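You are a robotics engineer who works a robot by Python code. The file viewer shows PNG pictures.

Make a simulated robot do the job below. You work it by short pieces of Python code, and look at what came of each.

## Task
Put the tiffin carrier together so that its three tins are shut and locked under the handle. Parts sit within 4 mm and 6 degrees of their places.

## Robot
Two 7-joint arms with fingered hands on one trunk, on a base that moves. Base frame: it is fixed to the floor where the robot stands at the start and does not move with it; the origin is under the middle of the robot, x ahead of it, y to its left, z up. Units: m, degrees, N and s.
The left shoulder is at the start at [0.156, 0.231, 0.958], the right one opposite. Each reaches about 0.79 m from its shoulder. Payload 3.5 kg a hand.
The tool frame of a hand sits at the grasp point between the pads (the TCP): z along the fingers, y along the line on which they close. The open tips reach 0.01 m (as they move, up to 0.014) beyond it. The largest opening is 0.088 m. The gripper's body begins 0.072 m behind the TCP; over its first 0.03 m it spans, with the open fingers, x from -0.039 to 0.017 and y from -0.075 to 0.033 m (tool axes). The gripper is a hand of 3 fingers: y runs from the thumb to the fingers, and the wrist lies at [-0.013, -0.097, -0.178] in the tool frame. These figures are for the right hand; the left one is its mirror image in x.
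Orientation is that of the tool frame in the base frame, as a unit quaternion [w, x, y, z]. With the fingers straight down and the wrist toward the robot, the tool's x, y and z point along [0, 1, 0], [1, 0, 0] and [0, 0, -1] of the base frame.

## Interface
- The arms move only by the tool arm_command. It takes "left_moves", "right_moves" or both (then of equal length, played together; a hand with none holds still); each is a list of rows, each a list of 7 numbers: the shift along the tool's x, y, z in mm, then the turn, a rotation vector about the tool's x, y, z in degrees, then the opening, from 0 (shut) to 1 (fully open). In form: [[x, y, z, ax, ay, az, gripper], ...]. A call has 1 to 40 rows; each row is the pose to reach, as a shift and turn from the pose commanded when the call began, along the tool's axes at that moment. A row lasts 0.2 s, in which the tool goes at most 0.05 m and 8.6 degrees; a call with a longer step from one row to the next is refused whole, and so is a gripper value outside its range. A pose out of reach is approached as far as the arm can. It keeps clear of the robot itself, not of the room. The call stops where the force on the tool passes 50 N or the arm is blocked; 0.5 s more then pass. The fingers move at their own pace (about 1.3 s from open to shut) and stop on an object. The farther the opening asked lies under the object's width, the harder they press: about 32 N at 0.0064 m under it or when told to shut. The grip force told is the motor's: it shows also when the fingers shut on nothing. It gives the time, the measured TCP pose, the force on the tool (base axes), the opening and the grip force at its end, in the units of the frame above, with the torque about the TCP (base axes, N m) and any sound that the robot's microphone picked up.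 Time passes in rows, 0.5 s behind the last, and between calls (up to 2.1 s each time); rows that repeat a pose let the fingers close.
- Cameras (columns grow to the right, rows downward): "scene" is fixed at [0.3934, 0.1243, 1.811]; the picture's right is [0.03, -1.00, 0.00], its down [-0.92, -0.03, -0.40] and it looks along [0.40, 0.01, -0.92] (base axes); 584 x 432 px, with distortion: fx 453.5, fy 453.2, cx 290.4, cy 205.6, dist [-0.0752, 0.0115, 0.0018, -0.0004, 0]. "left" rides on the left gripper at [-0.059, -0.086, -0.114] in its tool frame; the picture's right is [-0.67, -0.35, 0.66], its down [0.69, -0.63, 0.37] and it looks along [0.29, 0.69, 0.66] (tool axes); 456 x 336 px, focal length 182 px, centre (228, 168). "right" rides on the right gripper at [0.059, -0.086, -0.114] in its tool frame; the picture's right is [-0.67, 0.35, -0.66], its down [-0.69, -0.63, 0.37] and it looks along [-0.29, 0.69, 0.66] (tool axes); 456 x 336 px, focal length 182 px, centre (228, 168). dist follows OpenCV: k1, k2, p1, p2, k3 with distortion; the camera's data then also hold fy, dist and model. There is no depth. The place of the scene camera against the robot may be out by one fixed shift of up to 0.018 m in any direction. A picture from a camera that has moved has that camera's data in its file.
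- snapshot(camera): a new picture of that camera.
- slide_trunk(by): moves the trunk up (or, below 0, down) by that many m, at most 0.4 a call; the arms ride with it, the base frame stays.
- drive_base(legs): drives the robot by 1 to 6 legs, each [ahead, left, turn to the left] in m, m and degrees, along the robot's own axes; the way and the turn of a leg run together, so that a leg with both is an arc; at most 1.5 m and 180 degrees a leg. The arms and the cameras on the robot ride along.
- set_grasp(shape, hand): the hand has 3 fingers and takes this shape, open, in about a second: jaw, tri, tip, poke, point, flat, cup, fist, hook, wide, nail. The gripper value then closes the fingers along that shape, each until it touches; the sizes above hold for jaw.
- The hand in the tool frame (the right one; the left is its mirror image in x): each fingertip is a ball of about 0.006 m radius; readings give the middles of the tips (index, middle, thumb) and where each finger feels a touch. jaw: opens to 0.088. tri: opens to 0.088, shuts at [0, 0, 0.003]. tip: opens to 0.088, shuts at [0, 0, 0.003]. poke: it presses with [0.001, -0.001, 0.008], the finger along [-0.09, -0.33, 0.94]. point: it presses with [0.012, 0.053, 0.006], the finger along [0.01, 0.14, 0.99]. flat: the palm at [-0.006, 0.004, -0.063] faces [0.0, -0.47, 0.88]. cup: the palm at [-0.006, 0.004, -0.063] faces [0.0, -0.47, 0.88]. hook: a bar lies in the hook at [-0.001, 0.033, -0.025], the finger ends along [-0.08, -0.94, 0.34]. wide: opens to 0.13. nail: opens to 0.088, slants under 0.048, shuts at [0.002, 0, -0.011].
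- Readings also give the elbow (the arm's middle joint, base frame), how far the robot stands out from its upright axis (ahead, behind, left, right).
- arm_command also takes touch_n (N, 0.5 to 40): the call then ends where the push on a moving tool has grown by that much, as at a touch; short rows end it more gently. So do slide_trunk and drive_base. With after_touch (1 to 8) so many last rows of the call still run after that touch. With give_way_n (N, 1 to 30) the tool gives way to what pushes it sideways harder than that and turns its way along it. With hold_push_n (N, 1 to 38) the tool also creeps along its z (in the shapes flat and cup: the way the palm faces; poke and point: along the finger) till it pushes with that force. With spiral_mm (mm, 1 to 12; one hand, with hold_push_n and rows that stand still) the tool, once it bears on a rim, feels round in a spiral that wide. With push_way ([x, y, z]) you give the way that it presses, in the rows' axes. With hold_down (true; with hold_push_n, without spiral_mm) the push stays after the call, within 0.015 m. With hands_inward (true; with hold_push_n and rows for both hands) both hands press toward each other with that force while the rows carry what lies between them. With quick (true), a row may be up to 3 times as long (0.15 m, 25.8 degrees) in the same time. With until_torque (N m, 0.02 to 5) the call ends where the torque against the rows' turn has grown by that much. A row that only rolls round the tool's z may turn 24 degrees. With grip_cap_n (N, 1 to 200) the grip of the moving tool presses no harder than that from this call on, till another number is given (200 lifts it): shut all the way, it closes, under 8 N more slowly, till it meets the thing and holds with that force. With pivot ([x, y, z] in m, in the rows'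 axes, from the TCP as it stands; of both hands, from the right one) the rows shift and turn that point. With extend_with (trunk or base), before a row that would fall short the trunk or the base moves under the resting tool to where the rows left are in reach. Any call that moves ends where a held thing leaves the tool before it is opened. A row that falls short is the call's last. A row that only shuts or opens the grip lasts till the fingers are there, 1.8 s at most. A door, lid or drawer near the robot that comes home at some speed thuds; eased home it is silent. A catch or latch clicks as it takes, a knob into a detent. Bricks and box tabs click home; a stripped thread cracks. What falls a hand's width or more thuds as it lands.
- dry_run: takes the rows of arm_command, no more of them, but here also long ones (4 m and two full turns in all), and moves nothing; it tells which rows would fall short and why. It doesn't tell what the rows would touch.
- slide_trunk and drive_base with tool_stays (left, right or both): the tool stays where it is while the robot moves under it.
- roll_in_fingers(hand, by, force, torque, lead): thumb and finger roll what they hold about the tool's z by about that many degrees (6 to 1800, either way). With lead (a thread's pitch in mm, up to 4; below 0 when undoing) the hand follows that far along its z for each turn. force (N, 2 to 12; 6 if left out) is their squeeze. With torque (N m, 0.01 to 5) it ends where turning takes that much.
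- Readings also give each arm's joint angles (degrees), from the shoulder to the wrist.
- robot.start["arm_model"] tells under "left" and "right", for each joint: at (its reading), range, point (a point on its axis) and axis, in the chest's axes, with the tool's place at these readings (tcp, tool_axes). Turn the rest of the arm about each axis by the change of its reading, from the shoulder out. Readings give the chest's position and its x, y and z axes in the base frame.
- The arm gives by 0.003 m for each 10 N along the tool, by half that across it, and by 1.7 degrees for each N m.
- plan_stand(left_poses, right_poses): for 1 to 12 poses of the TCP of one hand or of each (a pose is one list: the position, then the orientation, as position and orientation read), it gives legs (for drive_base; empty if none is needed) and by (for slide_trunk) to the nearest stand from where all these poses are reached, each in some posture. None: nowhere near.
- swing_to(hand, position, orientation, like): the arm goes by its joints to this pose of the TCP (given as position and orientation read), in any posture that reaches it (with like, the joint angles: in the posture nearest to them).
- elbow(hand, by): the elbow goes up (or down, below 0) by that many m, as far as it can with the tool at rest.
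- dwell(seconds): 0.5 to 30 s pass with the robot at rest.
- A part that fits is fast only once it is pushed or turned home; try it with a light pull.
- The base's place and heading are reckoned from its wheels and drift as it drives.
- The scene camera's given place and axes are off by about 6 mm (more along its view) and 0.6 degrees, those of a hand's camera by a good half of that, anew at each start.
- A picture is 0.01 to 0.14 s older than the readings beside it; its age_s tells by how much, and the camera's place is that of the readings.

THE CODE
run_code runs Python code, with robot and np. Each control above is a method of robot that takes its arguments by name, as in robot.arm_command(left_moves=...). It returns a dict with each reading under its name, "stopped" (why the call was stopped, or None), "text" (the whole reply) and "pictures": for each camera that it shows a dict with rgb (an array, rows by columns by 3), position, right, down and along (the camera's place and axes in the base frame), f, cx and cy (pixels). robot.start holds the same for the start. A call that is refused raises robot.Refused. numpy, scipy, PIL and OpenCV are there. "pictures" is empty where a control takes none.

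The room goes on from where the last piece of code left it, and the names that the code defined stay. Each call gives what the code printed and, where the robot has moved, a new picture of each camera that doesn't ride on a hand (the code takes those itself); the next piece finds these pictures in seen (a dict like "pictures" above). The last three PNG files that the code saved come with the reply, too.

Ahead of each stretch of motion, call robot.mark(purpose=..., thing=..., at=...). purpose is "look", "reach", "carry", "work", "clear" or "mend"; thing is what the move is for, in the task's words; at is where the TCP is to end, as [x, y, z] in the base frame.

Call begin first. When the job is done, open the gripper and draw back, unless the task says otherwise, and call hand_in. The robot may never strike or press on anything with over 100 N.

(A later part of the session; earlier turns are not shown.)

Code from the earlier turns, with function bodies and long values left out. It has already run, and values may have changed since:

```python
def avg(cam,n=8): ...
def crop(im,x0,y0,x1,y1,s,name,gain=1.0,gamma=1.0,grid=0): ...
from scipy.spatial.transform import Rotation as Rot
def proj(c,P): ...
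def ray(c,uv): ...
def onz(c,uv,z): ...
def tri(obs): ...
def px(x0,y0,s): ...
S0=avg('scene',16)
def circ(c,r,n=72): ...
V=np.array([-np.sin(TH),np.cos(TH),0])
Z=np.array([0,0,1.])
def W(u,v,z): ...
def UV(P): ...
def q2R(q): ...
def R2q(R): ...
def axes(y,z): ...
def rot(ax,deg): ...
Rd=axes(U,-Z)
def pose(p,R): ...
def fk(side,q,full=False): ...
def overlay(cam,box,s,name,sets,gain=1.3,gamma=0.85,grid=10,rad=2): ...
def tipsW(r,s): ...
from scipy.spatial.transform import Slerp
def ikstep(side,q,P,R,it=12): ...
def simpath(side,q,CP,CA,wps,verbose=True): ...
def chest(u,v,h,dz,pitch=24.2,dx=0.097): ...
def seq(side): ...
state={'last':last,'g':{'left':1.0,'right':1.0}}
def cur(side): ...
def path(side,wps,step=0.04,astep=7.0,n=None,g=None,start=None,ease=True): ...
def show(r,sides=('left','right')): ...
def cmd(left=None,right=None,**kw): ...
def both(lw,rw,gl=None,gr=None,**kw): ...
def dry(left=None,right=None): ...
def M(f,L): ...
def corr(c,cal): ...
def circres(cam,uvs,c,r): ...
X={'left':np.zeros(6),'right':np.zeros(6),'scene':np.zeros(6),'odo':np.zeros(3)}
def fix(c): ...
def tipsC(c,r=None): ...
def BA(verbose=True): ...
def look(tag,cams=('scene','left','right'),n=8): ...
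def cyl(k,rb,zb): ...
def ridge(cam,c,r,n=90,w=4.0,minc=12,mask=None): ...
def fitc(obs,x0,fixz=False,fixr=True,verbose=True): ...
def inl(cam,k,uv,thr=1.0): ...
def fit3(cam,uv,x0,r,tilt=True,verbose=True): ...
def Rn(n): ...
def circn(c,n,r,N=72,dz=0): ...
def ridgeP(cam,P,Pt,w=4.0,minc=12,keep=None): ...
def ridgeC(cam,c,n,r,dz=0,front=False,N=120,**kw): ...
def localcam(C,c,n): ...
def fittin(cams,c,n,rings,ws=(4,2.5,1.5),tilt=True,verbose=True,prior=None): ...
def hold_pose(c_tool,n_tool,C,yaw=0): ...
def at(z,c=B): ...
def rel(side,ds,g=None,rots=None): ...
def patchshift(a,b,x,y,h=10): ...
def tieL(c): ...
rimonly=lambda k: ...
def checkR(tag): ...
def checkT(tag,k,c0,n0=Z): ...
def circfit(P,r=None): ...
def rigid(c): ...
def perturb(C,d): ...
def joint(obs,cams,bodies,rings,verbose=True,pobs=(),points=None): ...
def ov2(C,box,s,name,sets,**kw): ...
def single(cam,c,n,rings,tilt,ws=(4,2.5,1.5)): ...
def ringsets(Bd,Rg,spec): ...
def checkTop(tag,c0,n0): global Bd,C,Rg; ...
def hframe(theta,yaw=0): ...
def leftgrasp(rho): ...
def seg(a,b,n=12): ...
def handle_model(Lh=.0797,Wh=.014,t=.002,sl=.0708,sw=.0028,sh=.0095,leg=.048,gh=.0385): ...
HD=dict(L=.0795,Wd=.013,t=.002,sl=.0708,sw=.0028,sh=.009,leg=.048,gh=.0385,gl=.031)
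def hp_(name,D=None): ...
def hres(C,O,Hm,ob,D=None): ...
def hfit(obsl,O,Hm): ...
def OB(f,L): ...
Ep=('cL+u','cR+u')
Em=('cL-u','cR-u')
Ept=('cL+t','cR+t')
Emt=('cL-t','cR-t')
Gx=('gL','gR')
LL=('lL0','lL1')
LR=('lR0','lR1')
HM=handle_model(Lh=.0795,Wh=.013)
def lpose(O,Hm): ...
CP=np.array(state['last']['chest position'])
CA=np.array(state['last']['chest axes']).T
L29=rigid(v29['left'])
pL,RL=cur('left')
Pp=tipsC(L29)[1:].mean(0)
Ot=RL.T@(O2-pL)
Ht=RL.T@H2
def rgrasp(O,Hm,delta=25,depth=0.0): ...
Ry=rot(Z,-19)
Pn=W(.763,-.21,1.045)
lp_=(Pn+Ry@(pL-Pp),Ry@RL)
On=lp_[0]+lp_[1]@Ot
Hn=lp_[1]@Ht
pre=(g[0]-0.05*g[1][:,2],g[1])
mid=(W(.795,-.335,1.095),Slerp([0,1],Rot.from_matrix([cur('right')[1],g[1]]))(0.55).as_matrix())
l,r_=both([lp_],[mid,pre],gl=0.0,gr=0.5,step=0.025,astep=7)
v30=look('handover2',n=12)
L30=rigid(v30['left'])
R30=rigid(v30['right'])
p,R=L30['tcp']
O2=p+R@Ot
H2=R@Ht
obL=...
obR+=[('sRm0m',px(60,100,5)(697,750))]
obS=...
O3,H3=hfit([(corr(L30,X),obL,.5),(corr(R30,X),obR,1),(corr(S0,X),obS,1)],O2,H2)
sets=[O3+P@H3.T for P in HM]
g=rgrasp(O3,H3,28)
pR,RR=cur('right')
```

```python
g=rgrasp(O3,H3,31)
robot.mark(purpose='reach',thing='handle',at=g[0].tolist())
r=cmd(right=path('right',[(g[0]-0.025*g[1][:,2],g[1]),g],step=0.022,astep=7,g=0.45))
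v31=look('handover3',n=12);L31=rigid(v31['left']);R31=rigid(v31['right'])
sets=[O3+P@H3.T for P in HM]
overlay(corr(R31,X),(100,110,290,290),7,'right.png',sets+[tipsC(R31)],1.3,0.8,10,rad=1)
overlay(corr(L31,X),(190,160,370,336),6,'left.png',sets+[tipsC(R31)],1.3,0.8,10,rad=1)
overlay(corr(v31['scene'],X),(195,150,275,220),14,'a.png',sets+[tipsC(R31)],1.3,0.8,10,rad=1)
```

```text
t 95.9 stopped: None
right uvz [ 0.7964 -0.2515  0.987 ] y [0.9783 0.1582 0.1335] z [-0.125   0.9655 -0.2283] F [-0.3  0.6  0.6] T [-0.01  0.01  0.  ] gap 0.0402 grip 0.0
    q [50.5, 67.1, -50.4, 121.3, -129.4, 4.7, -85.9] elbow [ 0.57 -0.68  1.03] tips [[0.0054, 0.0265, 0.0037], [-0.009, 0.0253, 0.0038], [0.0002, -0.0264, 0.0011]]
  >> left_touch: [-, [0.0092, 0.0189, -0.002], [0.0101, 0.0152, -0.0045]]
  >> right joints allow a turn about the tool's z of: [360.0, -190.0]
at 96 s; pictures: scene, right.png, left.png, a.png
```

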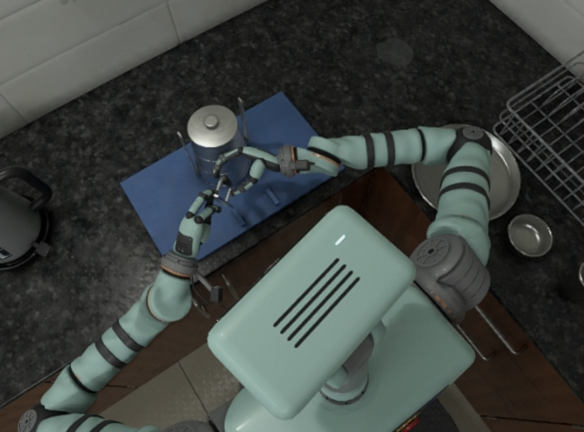

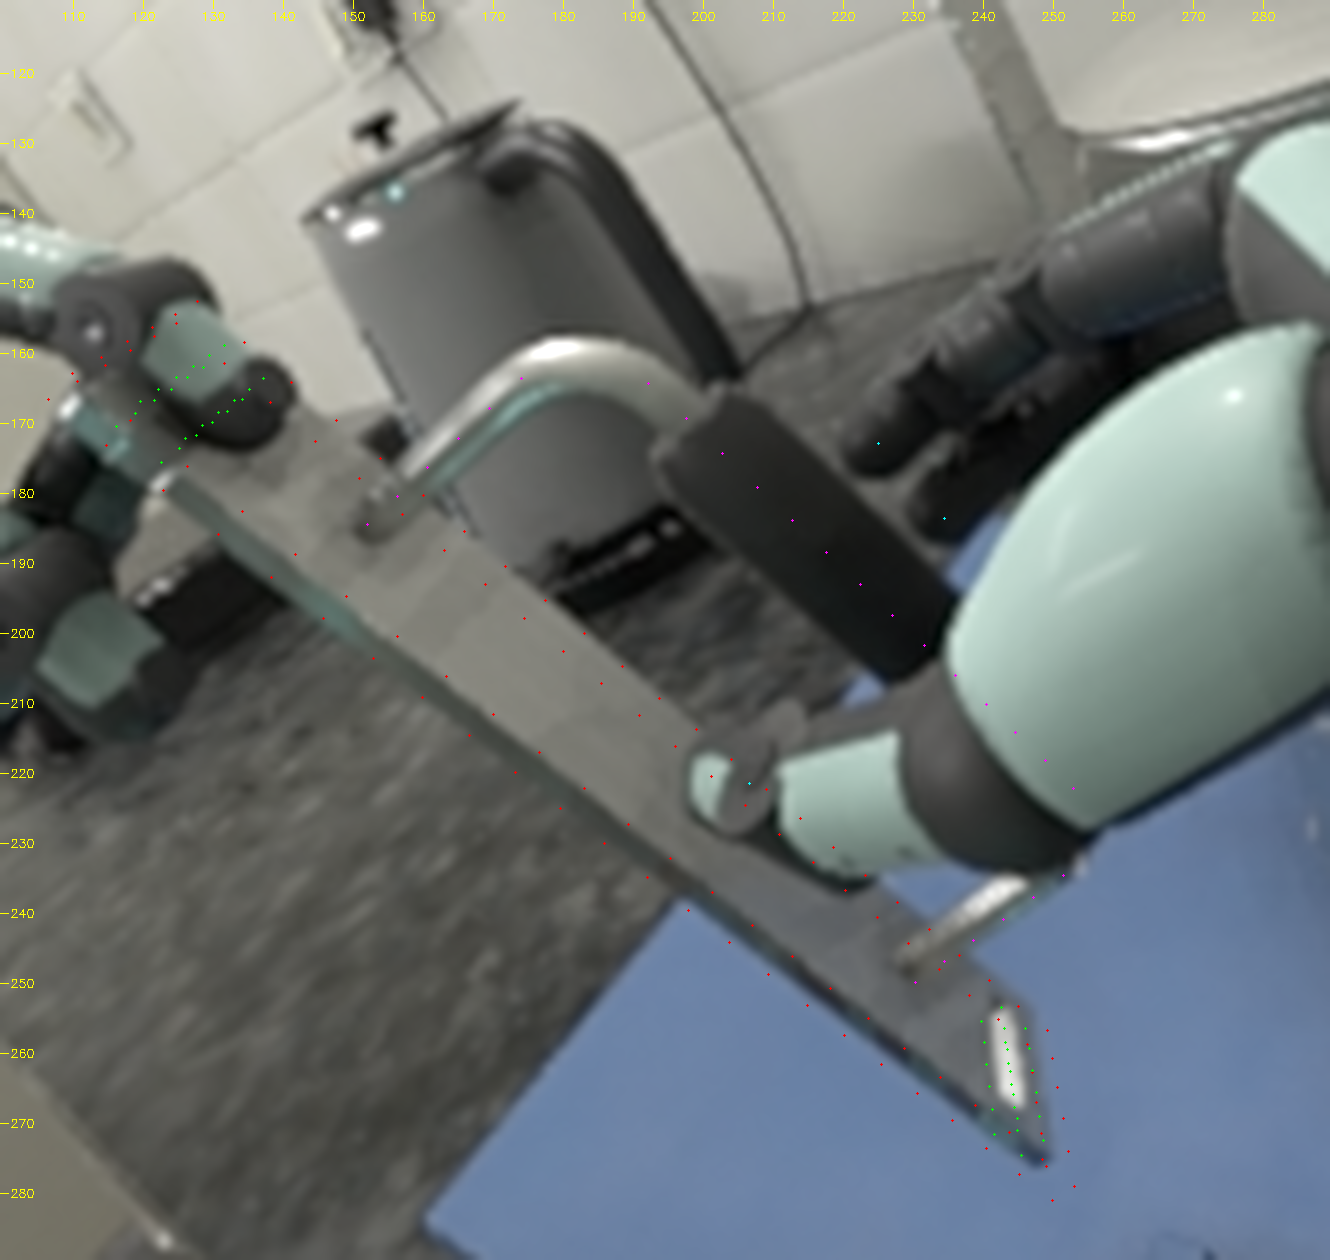

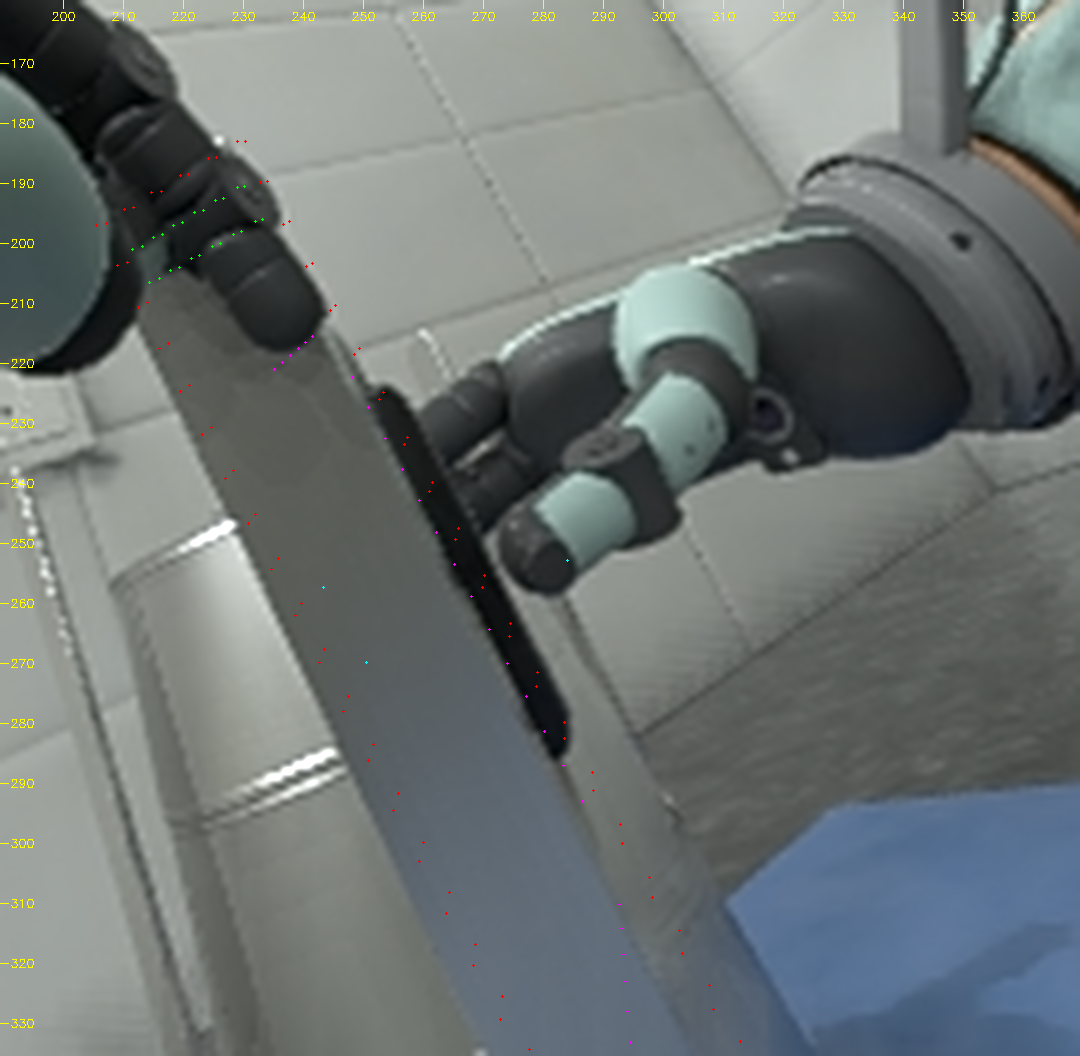

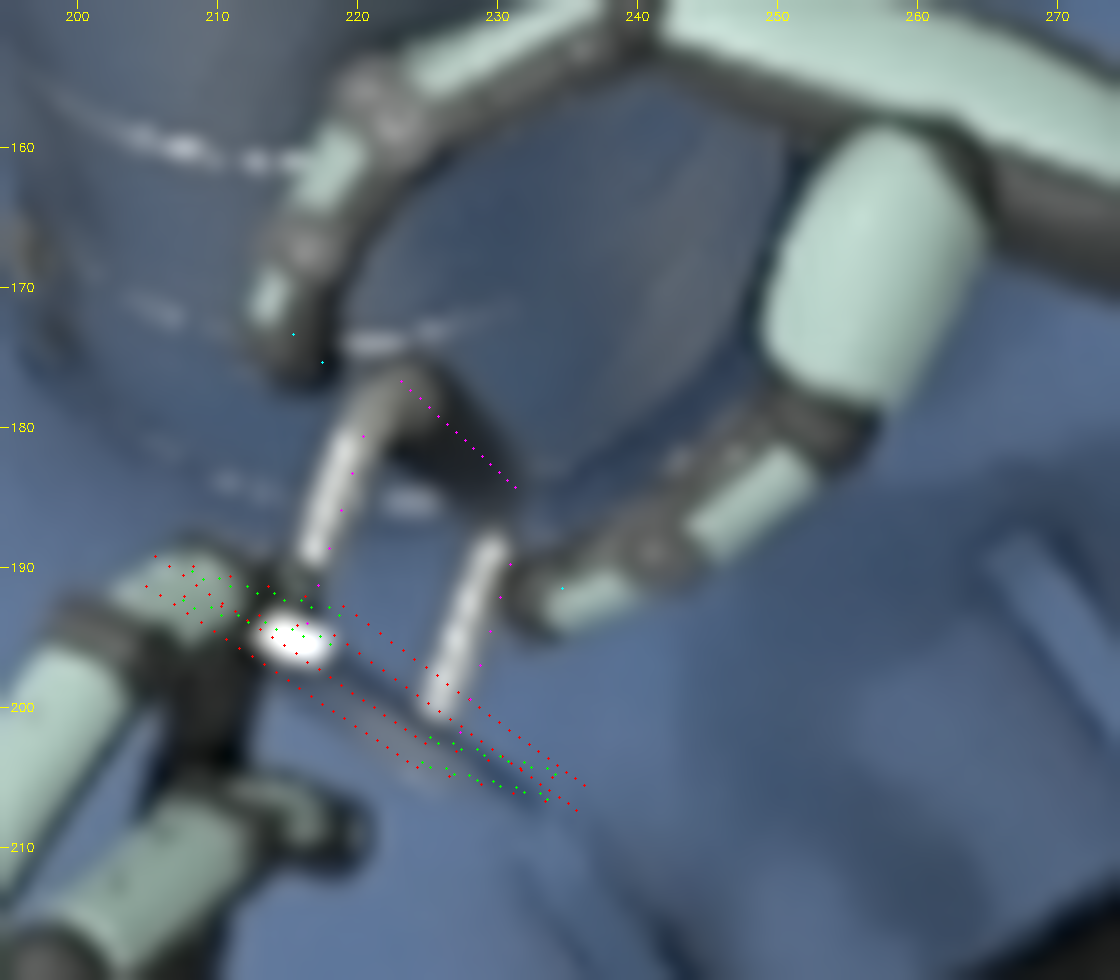

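```python
r=cmd(right=[[0,0,1,0,0,0,0.25],[0,0,1,0,0,0,0.0]],grip_cap_n=28)
show(r,['left'])
v32=look('handover4',n=8);R32=rigid(v32['right'])
crop(R32['rgb'],100,110,290,290,7,'right.png',1.3,0.8,10)
crop(v32['scene']['rgb'],195,150,275,220,14,'a.png',1.3,0.8,10);
```

```text
t 98.1 stopped: None
right uvz [ 0.7957 -0.2501  0.9868] y [0.9787 0.1581 0.1309] z [-0.1252  0.9653 -0.2293] F [-0.8  2.3  1.5] T [-0.05 -0.02 -0.05] gap 0.0033 grip 28.0
    q [49.9, 66.3, -49.7, 121.5, -130.0, 5.7, -86.2] elbow [ 0.57 -0.68  1.02] tips [[0.0048, 0.001, 0.0019], [-0.0085, -0.0011, -0.0011], [0.0006, -0.0026, -0.0009]]
  >> left_touch: [-, [0.0093, 0.0149, 0.0005], [0.0122, 0.0153, -0.0041]]
  >> right_touch: [[0.006, 0.0065, -0.0145], -, [0.0024, -0.0085, -0.0175]]
  >> right joints allow a turn about the tool's z of: [360.0, -190.0]
t 98.1 stopped: None
left uvz [ 0.7501 -0.215   1.0335] y [ 0.2693 -0.145   0.9521] z [ 0.4294 -0.8668 -0.2535] F [ 2.1 -2.9 -1.7] T [-0.02  0.01 -0.01] gap 0.0001 grip 32.2
    q [51.3, 54.4, -58.3, 131.0, -59.7, -32.7, 143.3] elbow [0.58 0.24 0.98] tips [[-0.0033, -0.0151, -0.0082], [0.0095, 0.012, 0.0052], [0.0124, 0.0135, -0.0076]]
  >> left_touch: [-, [0.0093, 0.0149, 0.0005], [0.0122, 0.0153, -0.0041]]
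  >> right_touch: [[0.006, 0.0065, -0.0145], -, [0.0024, -0.0085, -0.0175]]
  >> right joints allow a turn about the tool's z of: [360.0, -190.0]
at 98 s; pictures: scene, right.png, a.png
```

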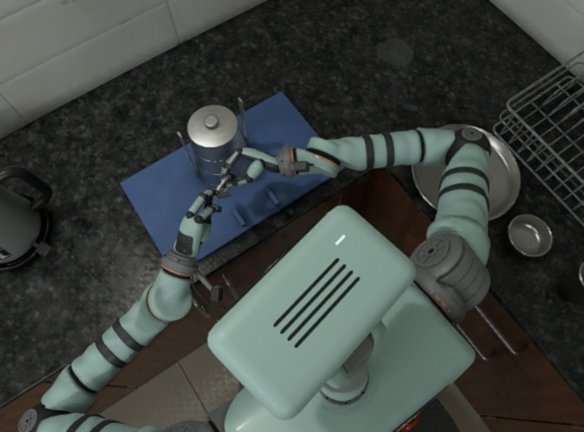

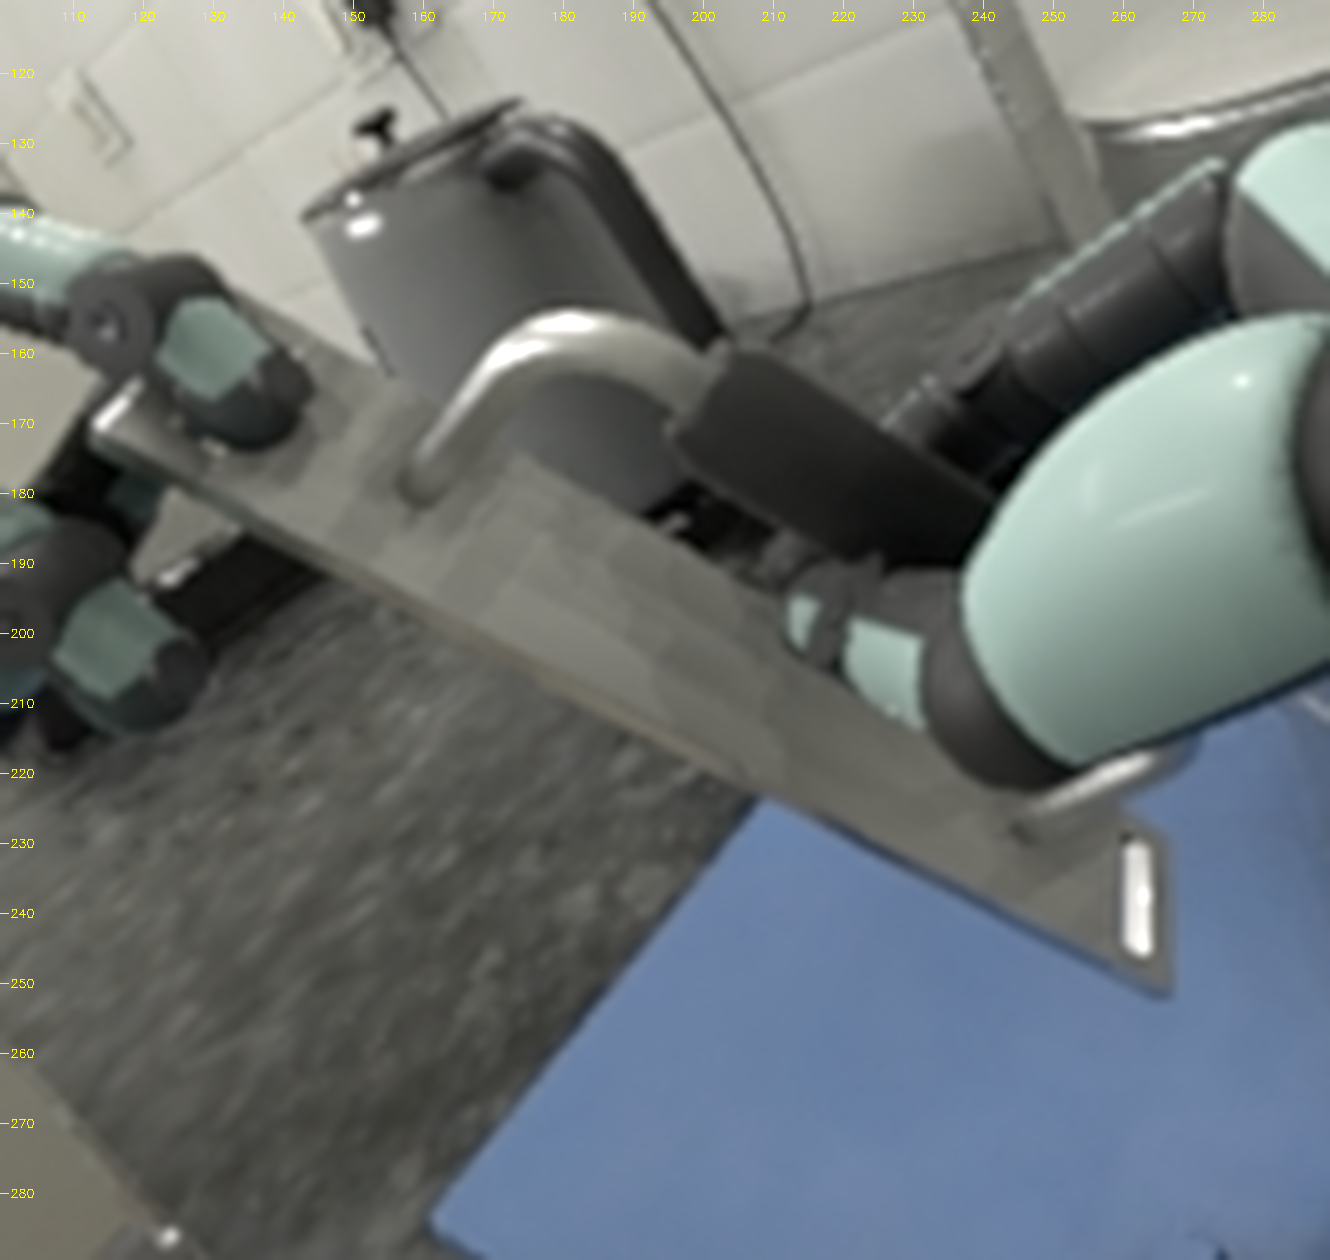

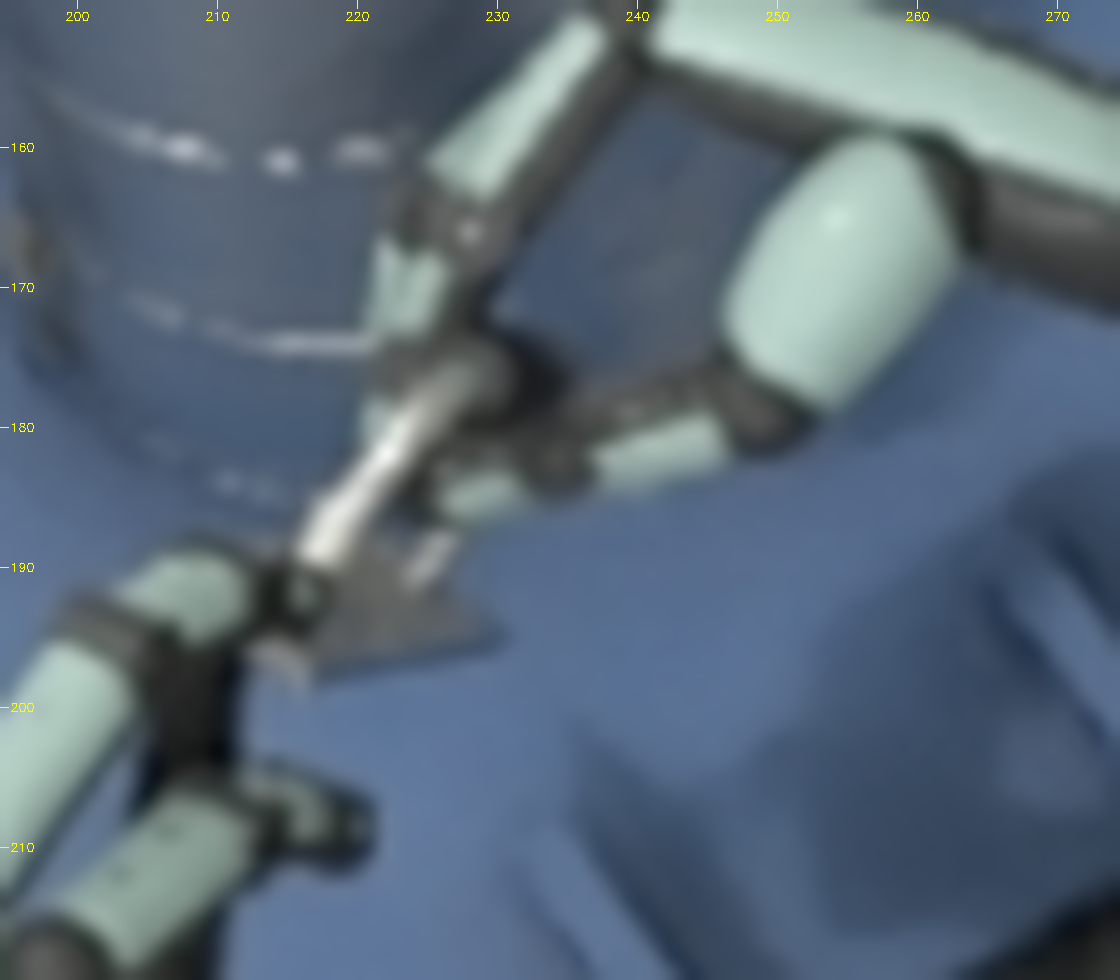

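```python
robot.mark(purpose='clear',thing='handle (left hand lets go)',at=cur('left')[0].tolist())
r=cmd(left=[[0,0,0,0,0,0,0.15],[0,0,0,0,0,0,0.45]],right=[[0,0,0,0,0,0,0.0]]*2,grip_cap_n=200)
v33=look('handover5',n=10);R33=rigid(v33['right']);L33=rigid(v33['left'])
crop(R33['rgb'],100,110,290,290,7,'right.png',1.3,0.8,10)
crop(v33['scene']['rgb'],195,150,275,220,14,'a.png',1.3,0.8,10)
crop(L33['rgb'],190,160,370,336,6,'left.png',1.3,0.8,10);
```

```text
t 100.2 stopped: None
left uvz [ 0.7501 -0.2138  1.0341] y [ 0.268  -0.1452  0.9524] z [ 0.4286 -0.8674 -0.2528] F [ 0.6 -0.5  0.7] T [ 0.    0.02 -0.04] gap 0.0408 grip 0.0
    q [51.3, 54.5, -58.3, 131.2, -59.6, -32.8, 143.3] elbow [0.58 0.24 0.97] tips [[-0.005, 0.0272, 0.0036], [0.01, 0.0269, 0.0032], [-0.0008, -0.0255, 0.0017]]
right uvz [ 0.7958 -0.2508  0.9865] y [0.9787 0.1581 0.1309] z [-0.1252  0.9653 -0.2293] F [ 0.4 -0.3 -0.1] T [-0.02 -0.05  0.01] gap 0.0 grip 32.1
    q [50.0, 66.5, -50.0, 121.4, -129.8, 5.3, -86.1] elbow [ 0.56 -0.68  1.02] tips [[0.0052, 0.0004, 0.0028], [-0.0091, -0.005, -0.0006], [0.0003, -0.0012, -0.0009]]
  >> left_mean force: [-0.15, -0.06, -0.24]
  >> right_mean force: [0.31, 0.19, 0.22]
  >> right_touch: [[0.006, 0.0063, -0.017], -, [0.0009, -0.0082, -0.0169]]
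  >> left joints allow a turn about the tool's z of: [230.0, -110.0]
  >> right joints allow a turn about the tool's z of: [360.0, -190.0]
at 100 s; pictures: scene, right.png, a.png, left.png
```

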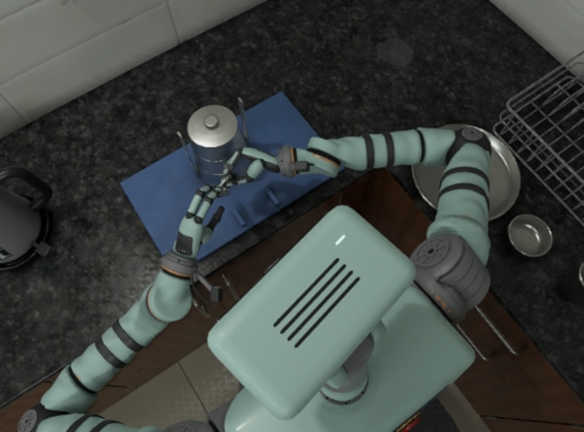

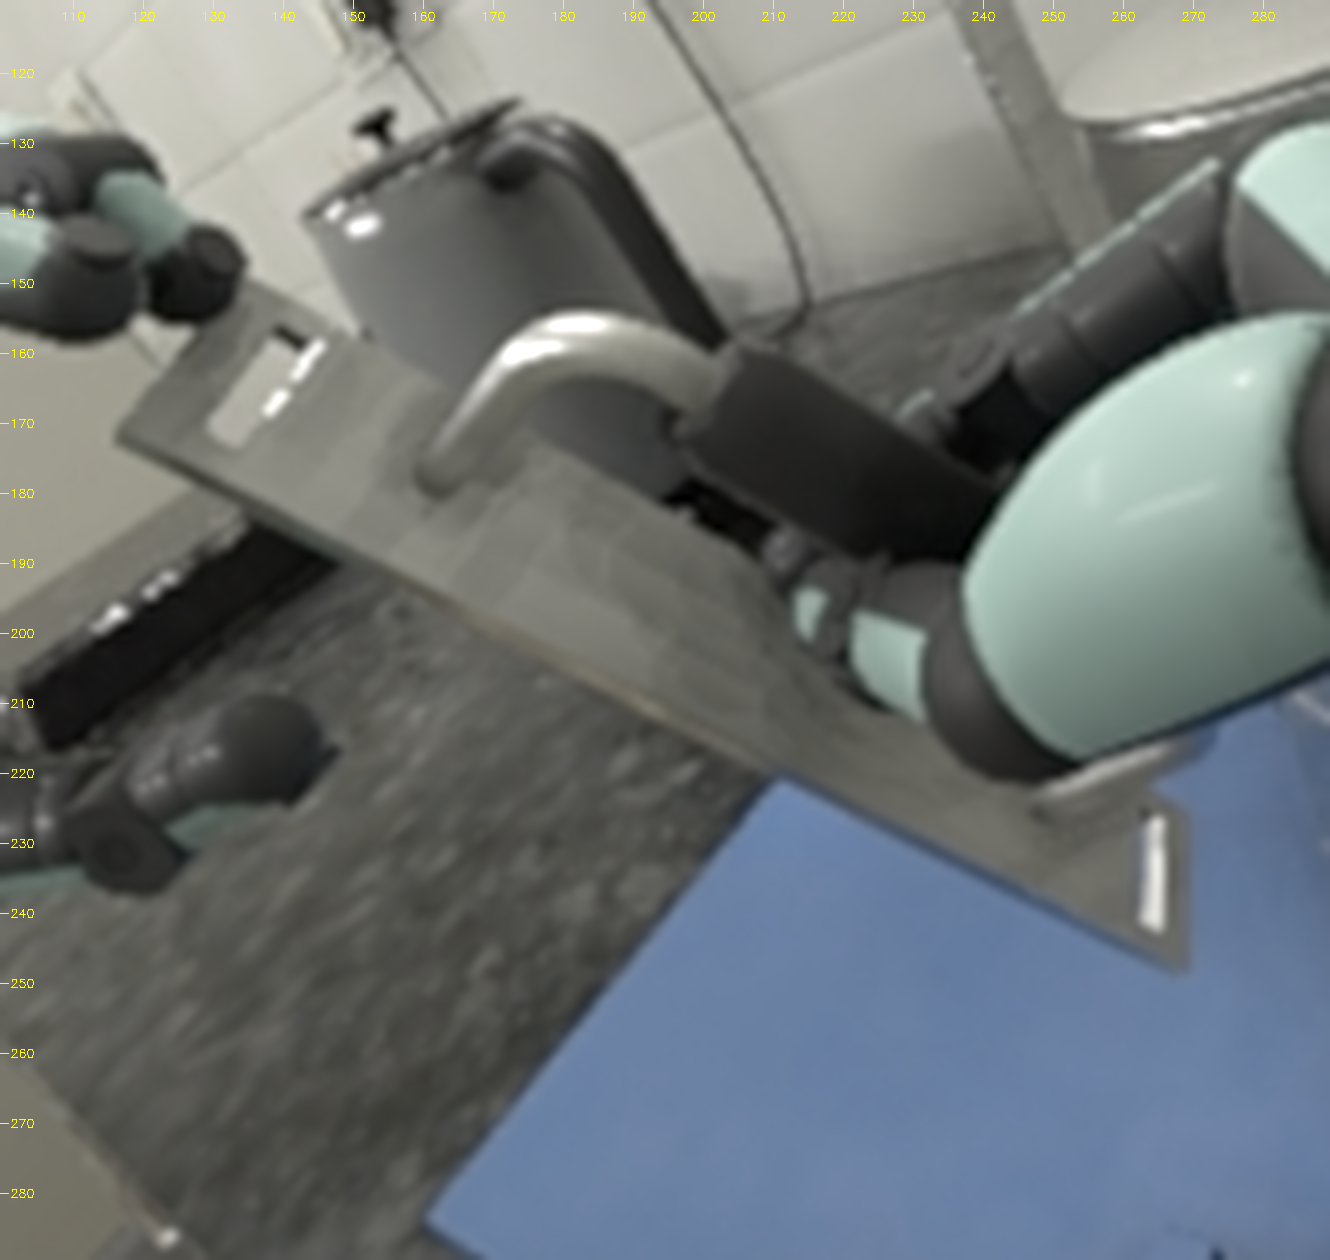

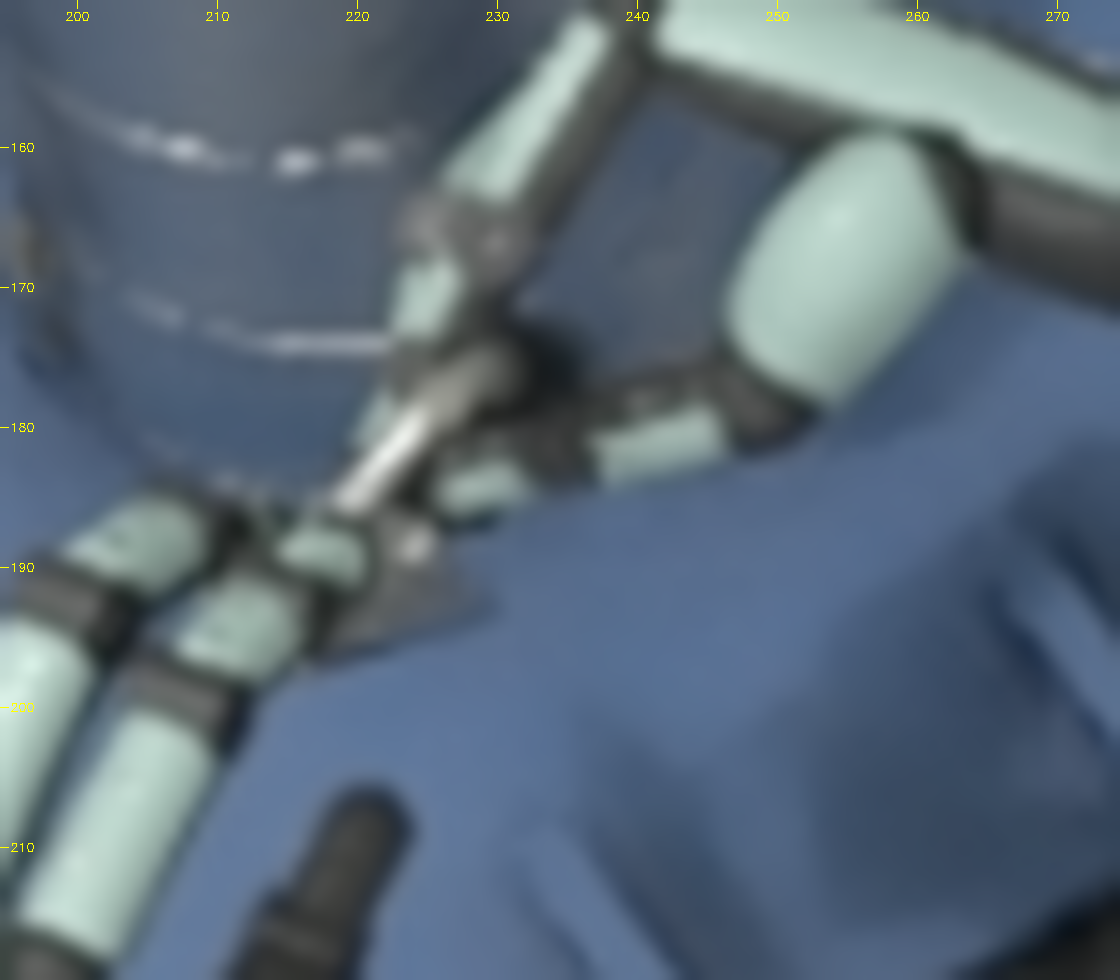

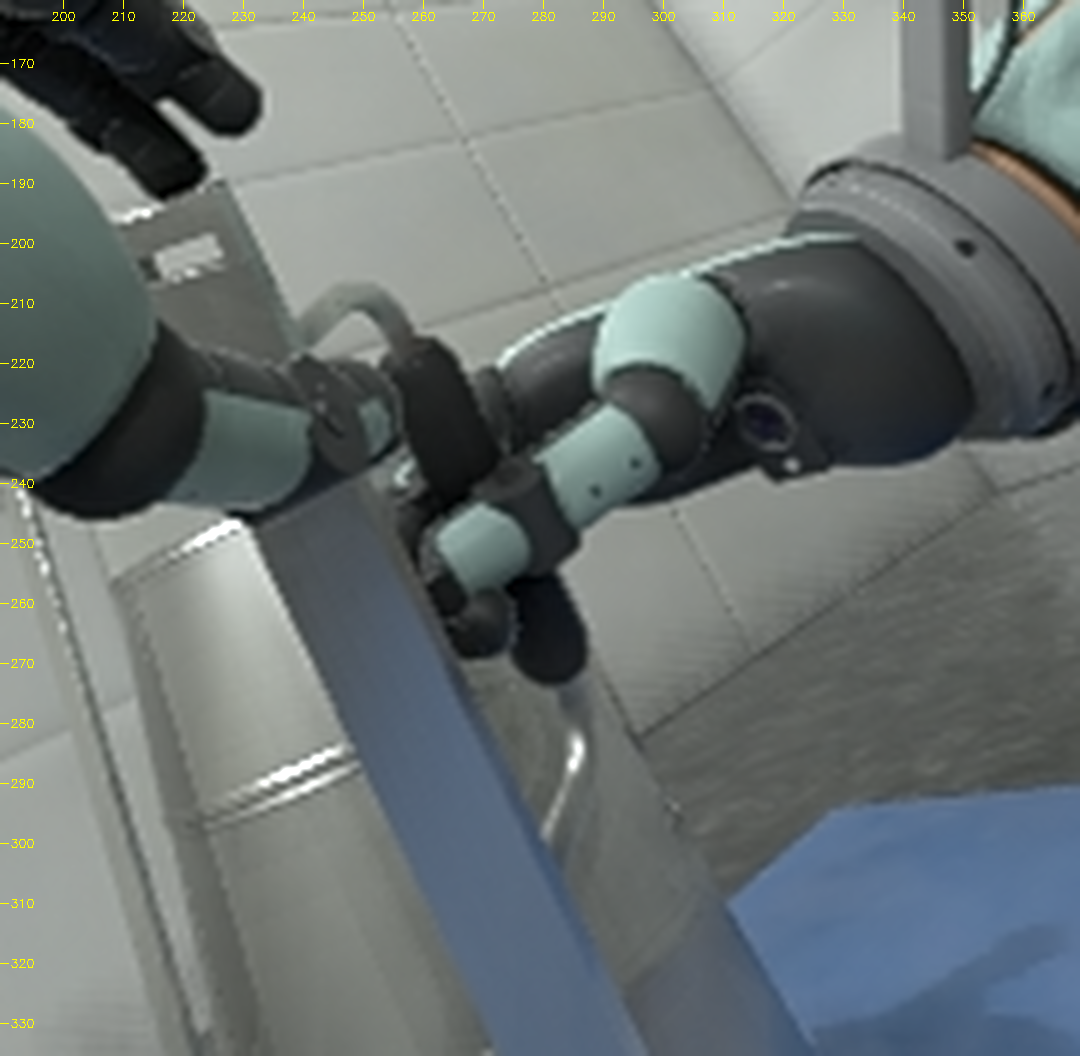

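```python
import inspect
print(state['last']['text'])
crop(R33['rgb'],100,110,300,280,7,'a.png',1.3,0.8,10)
crop(L33['rgb'],0,0,456,336,3,'b.png',1.3,0.8,20)
crop(v33['scene']['rgb'],100,40,330,240,6,'c.png',1.2,0.85,10)
```

```text
time_s: 100.2
left_position: [0.7311, 0.2718, 1.0341]
left_orientation: [0.548, 0.637, 0.469, 0.27]
left_contact_force: [0.8, 0.0, 0.7]
left_mean force: [-0.15, -0.06, -0.24]
left_ft_torque: [-0.01, 0.02, -0.04]
left_finger_gap: 0.0408
left_grasp_force: 0.0
left_shape: jaw
left_fingertips: [[-0.005, 0.0272, 0.0036], [0.01, 0.0269, 0.0032], [-0.0008, -0.0255, 0.0017]]
left_joint angles: [51.3, 54.5, -58.3, 131.2, -59.6, -32.8, 143.3]
left_elbow: [0.3238, 0.5346, 0.9747]
right_position: [0.7898, 0.269, 0.9865]
right_orientation: [-0.553, 0.259, 0.74, 0.282]
right_contact_force: [0.5, 0.0, -0.1]
right_mean force: [0.31, 0.19, 0.22]
right_ft_torque: [0.01, -0.05, 0.01]
right_finger_gap: 0.0
right_grasp_force: 32.1
right_shape: jaw
right_fingertips: [[0.0052, 0.0004, 0.0028], [-0.0091, -0.005, -0.0006], [0.0003, -0.0012, -0.0009]]
right_touch: [[0.006, 0.0063, -0.017], -, [0.0009, -0.0082, -0.0169]]
right_joint angles: [50.0, 66.5, -50.0, 121.4, -129.8, 5.3, -86.1]
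right_elbow: [0.8567, -0.2119, 1.0217]
left joints allow a turn about the tool's z of: [230.0, -110.0]
right joints allow a turn about the tool's z of: [360.0, -190.0]
trunk travel left (down, up): [-0.188, 0.266]
robot x, y, heading: [0.3733, 0.0239, 36.9]
stands out: [0.525, 0.254, 0.504, 0.547]
chest position: [0.3986, 0.0424, 1.1097]
chest axes: [[0.7858, 0.5889, -0.1891], [-0.5997, 0.8002, 0.0003], [0.1515, 0.1132, 0.982]]
at 100 s; pictures: a.png, b.png, c.png
```

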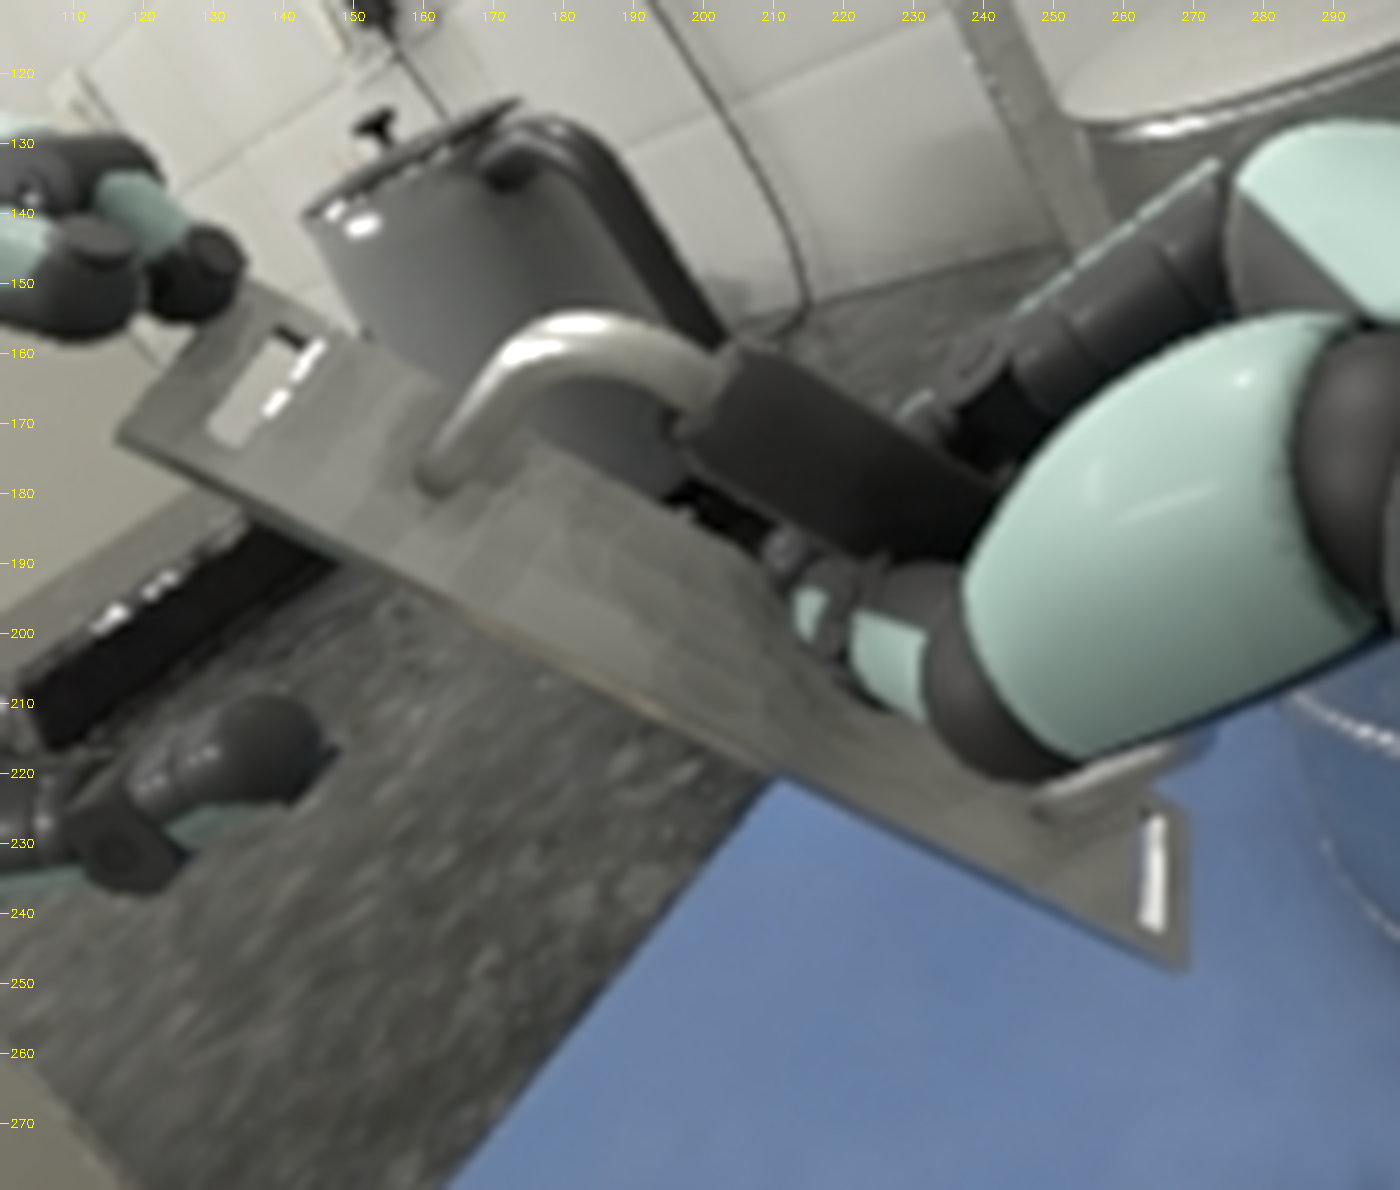

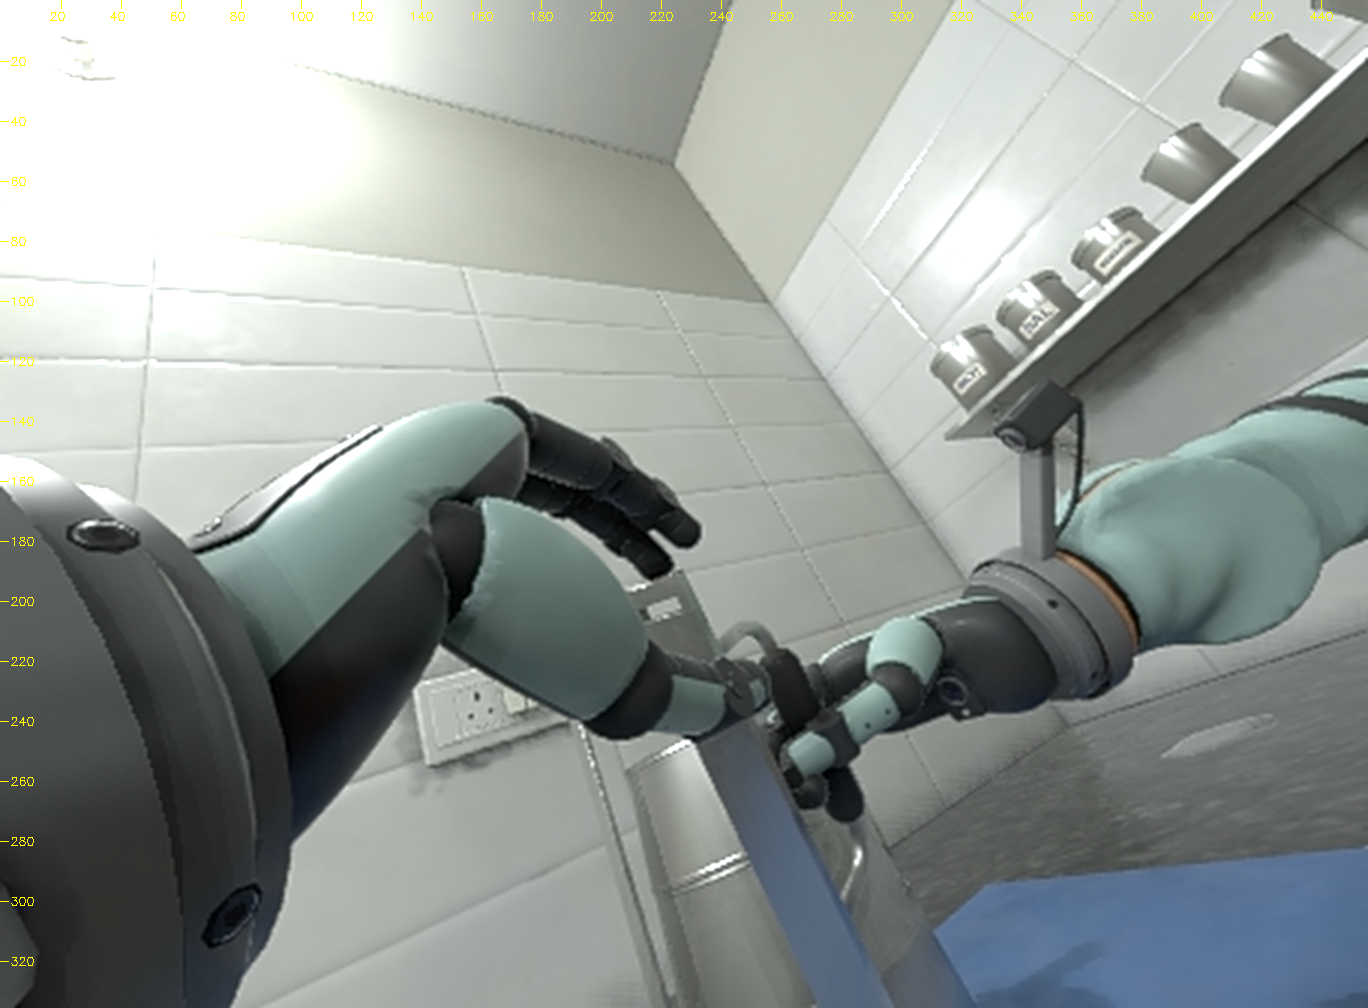

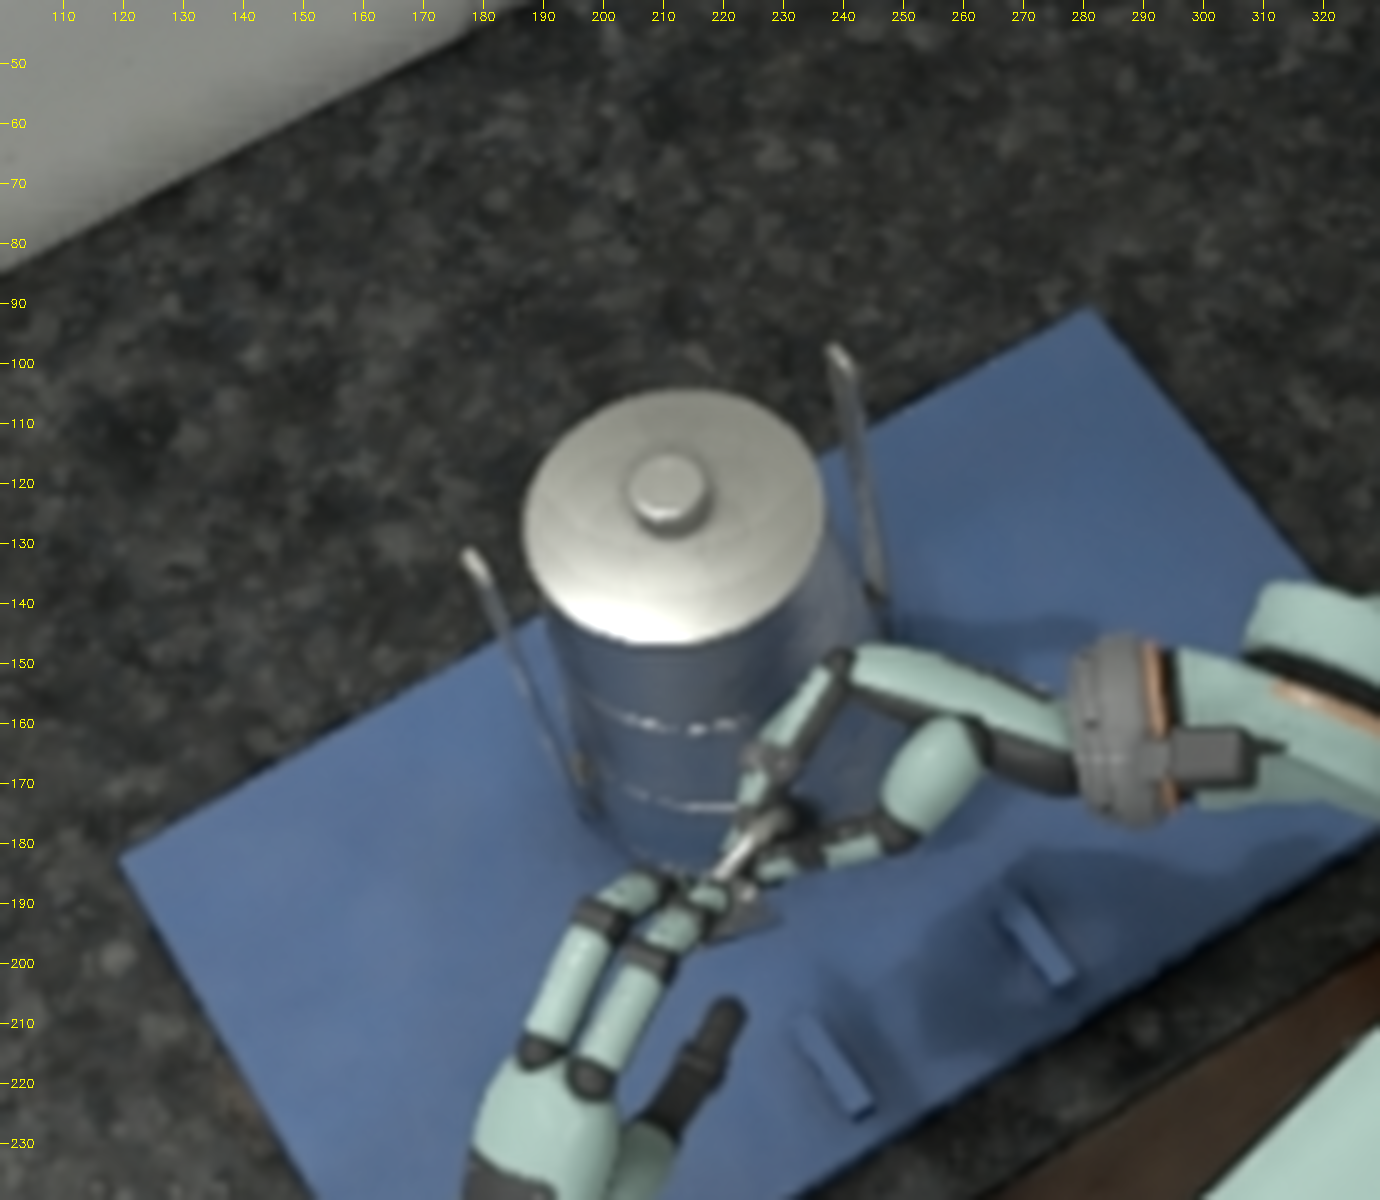

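```python
p7=px(100,110,7);p3=px(0,0,3)
obR=[('cL+t',p7(120,432)),('cL-t',p7(245,281)),('cR+t',p7(1188,965)),('cR-t',p7(1186,810)),('lL0',p7(435,478)),('lR0',p7(1045,800)),('sLm0t',p7(266,385)),('gL',p7(712,392)),(Ept,p7(450,606)),(Ept,p7(780,766))]
obL=[('cL+m',p3(682,571)),(Ep,p3(720,660)),(Ep,p3(900,870))]
CR=corr(R33,X);CL=corr(L33,X)
O4,H4=hfit([(CR,obR,1)],O3,H3)
pR,RR=R33['tcp']
print('in tool: O',RR.T@(O4-pR),'\n',np.round(RR.T@H4,3),'grip centre',RR.T@(O4+H4[:,2]*HD['gh']-pR))
overlay(CR,(100,110,300,280),7,'a.png',[O4+P@H4.T for P in HM],1.3,.8)
overlay(CL,(180,160,340,336),7,'b.png',[O4+P@H4.T for P in HM],1.3,.8)
overlay(corr(v33['scene'],X),(180,140,280,240),10,'c.png',[O4+P@H4.T for P in HM],1.3,.8)
```

```text
O [ 0.7937 -0.229   0.9777] a [-0.3614  0.2756  0.8908] h [ 0.2165 -0.9044  0.3676] res [ 0.2 -0.5 -0.1 -0.4  0.7  0.1  0.2 -0.5  0.   2.  -2.4  0.8 -0.7  0.4 -0.1  0.7  1.6  0.9]
in tool: O [-0.0036  0.0002  0.0233] 
 [[ 0.975 -0.178  0.131]
 [-0.194 -0.974  0.117]
 [ 0.107 -0.14  -0.984]] grip centre [ 0.0014  0.0048 -0.0146]
at 100 s; pictures: a.png, b.png, c.png
```

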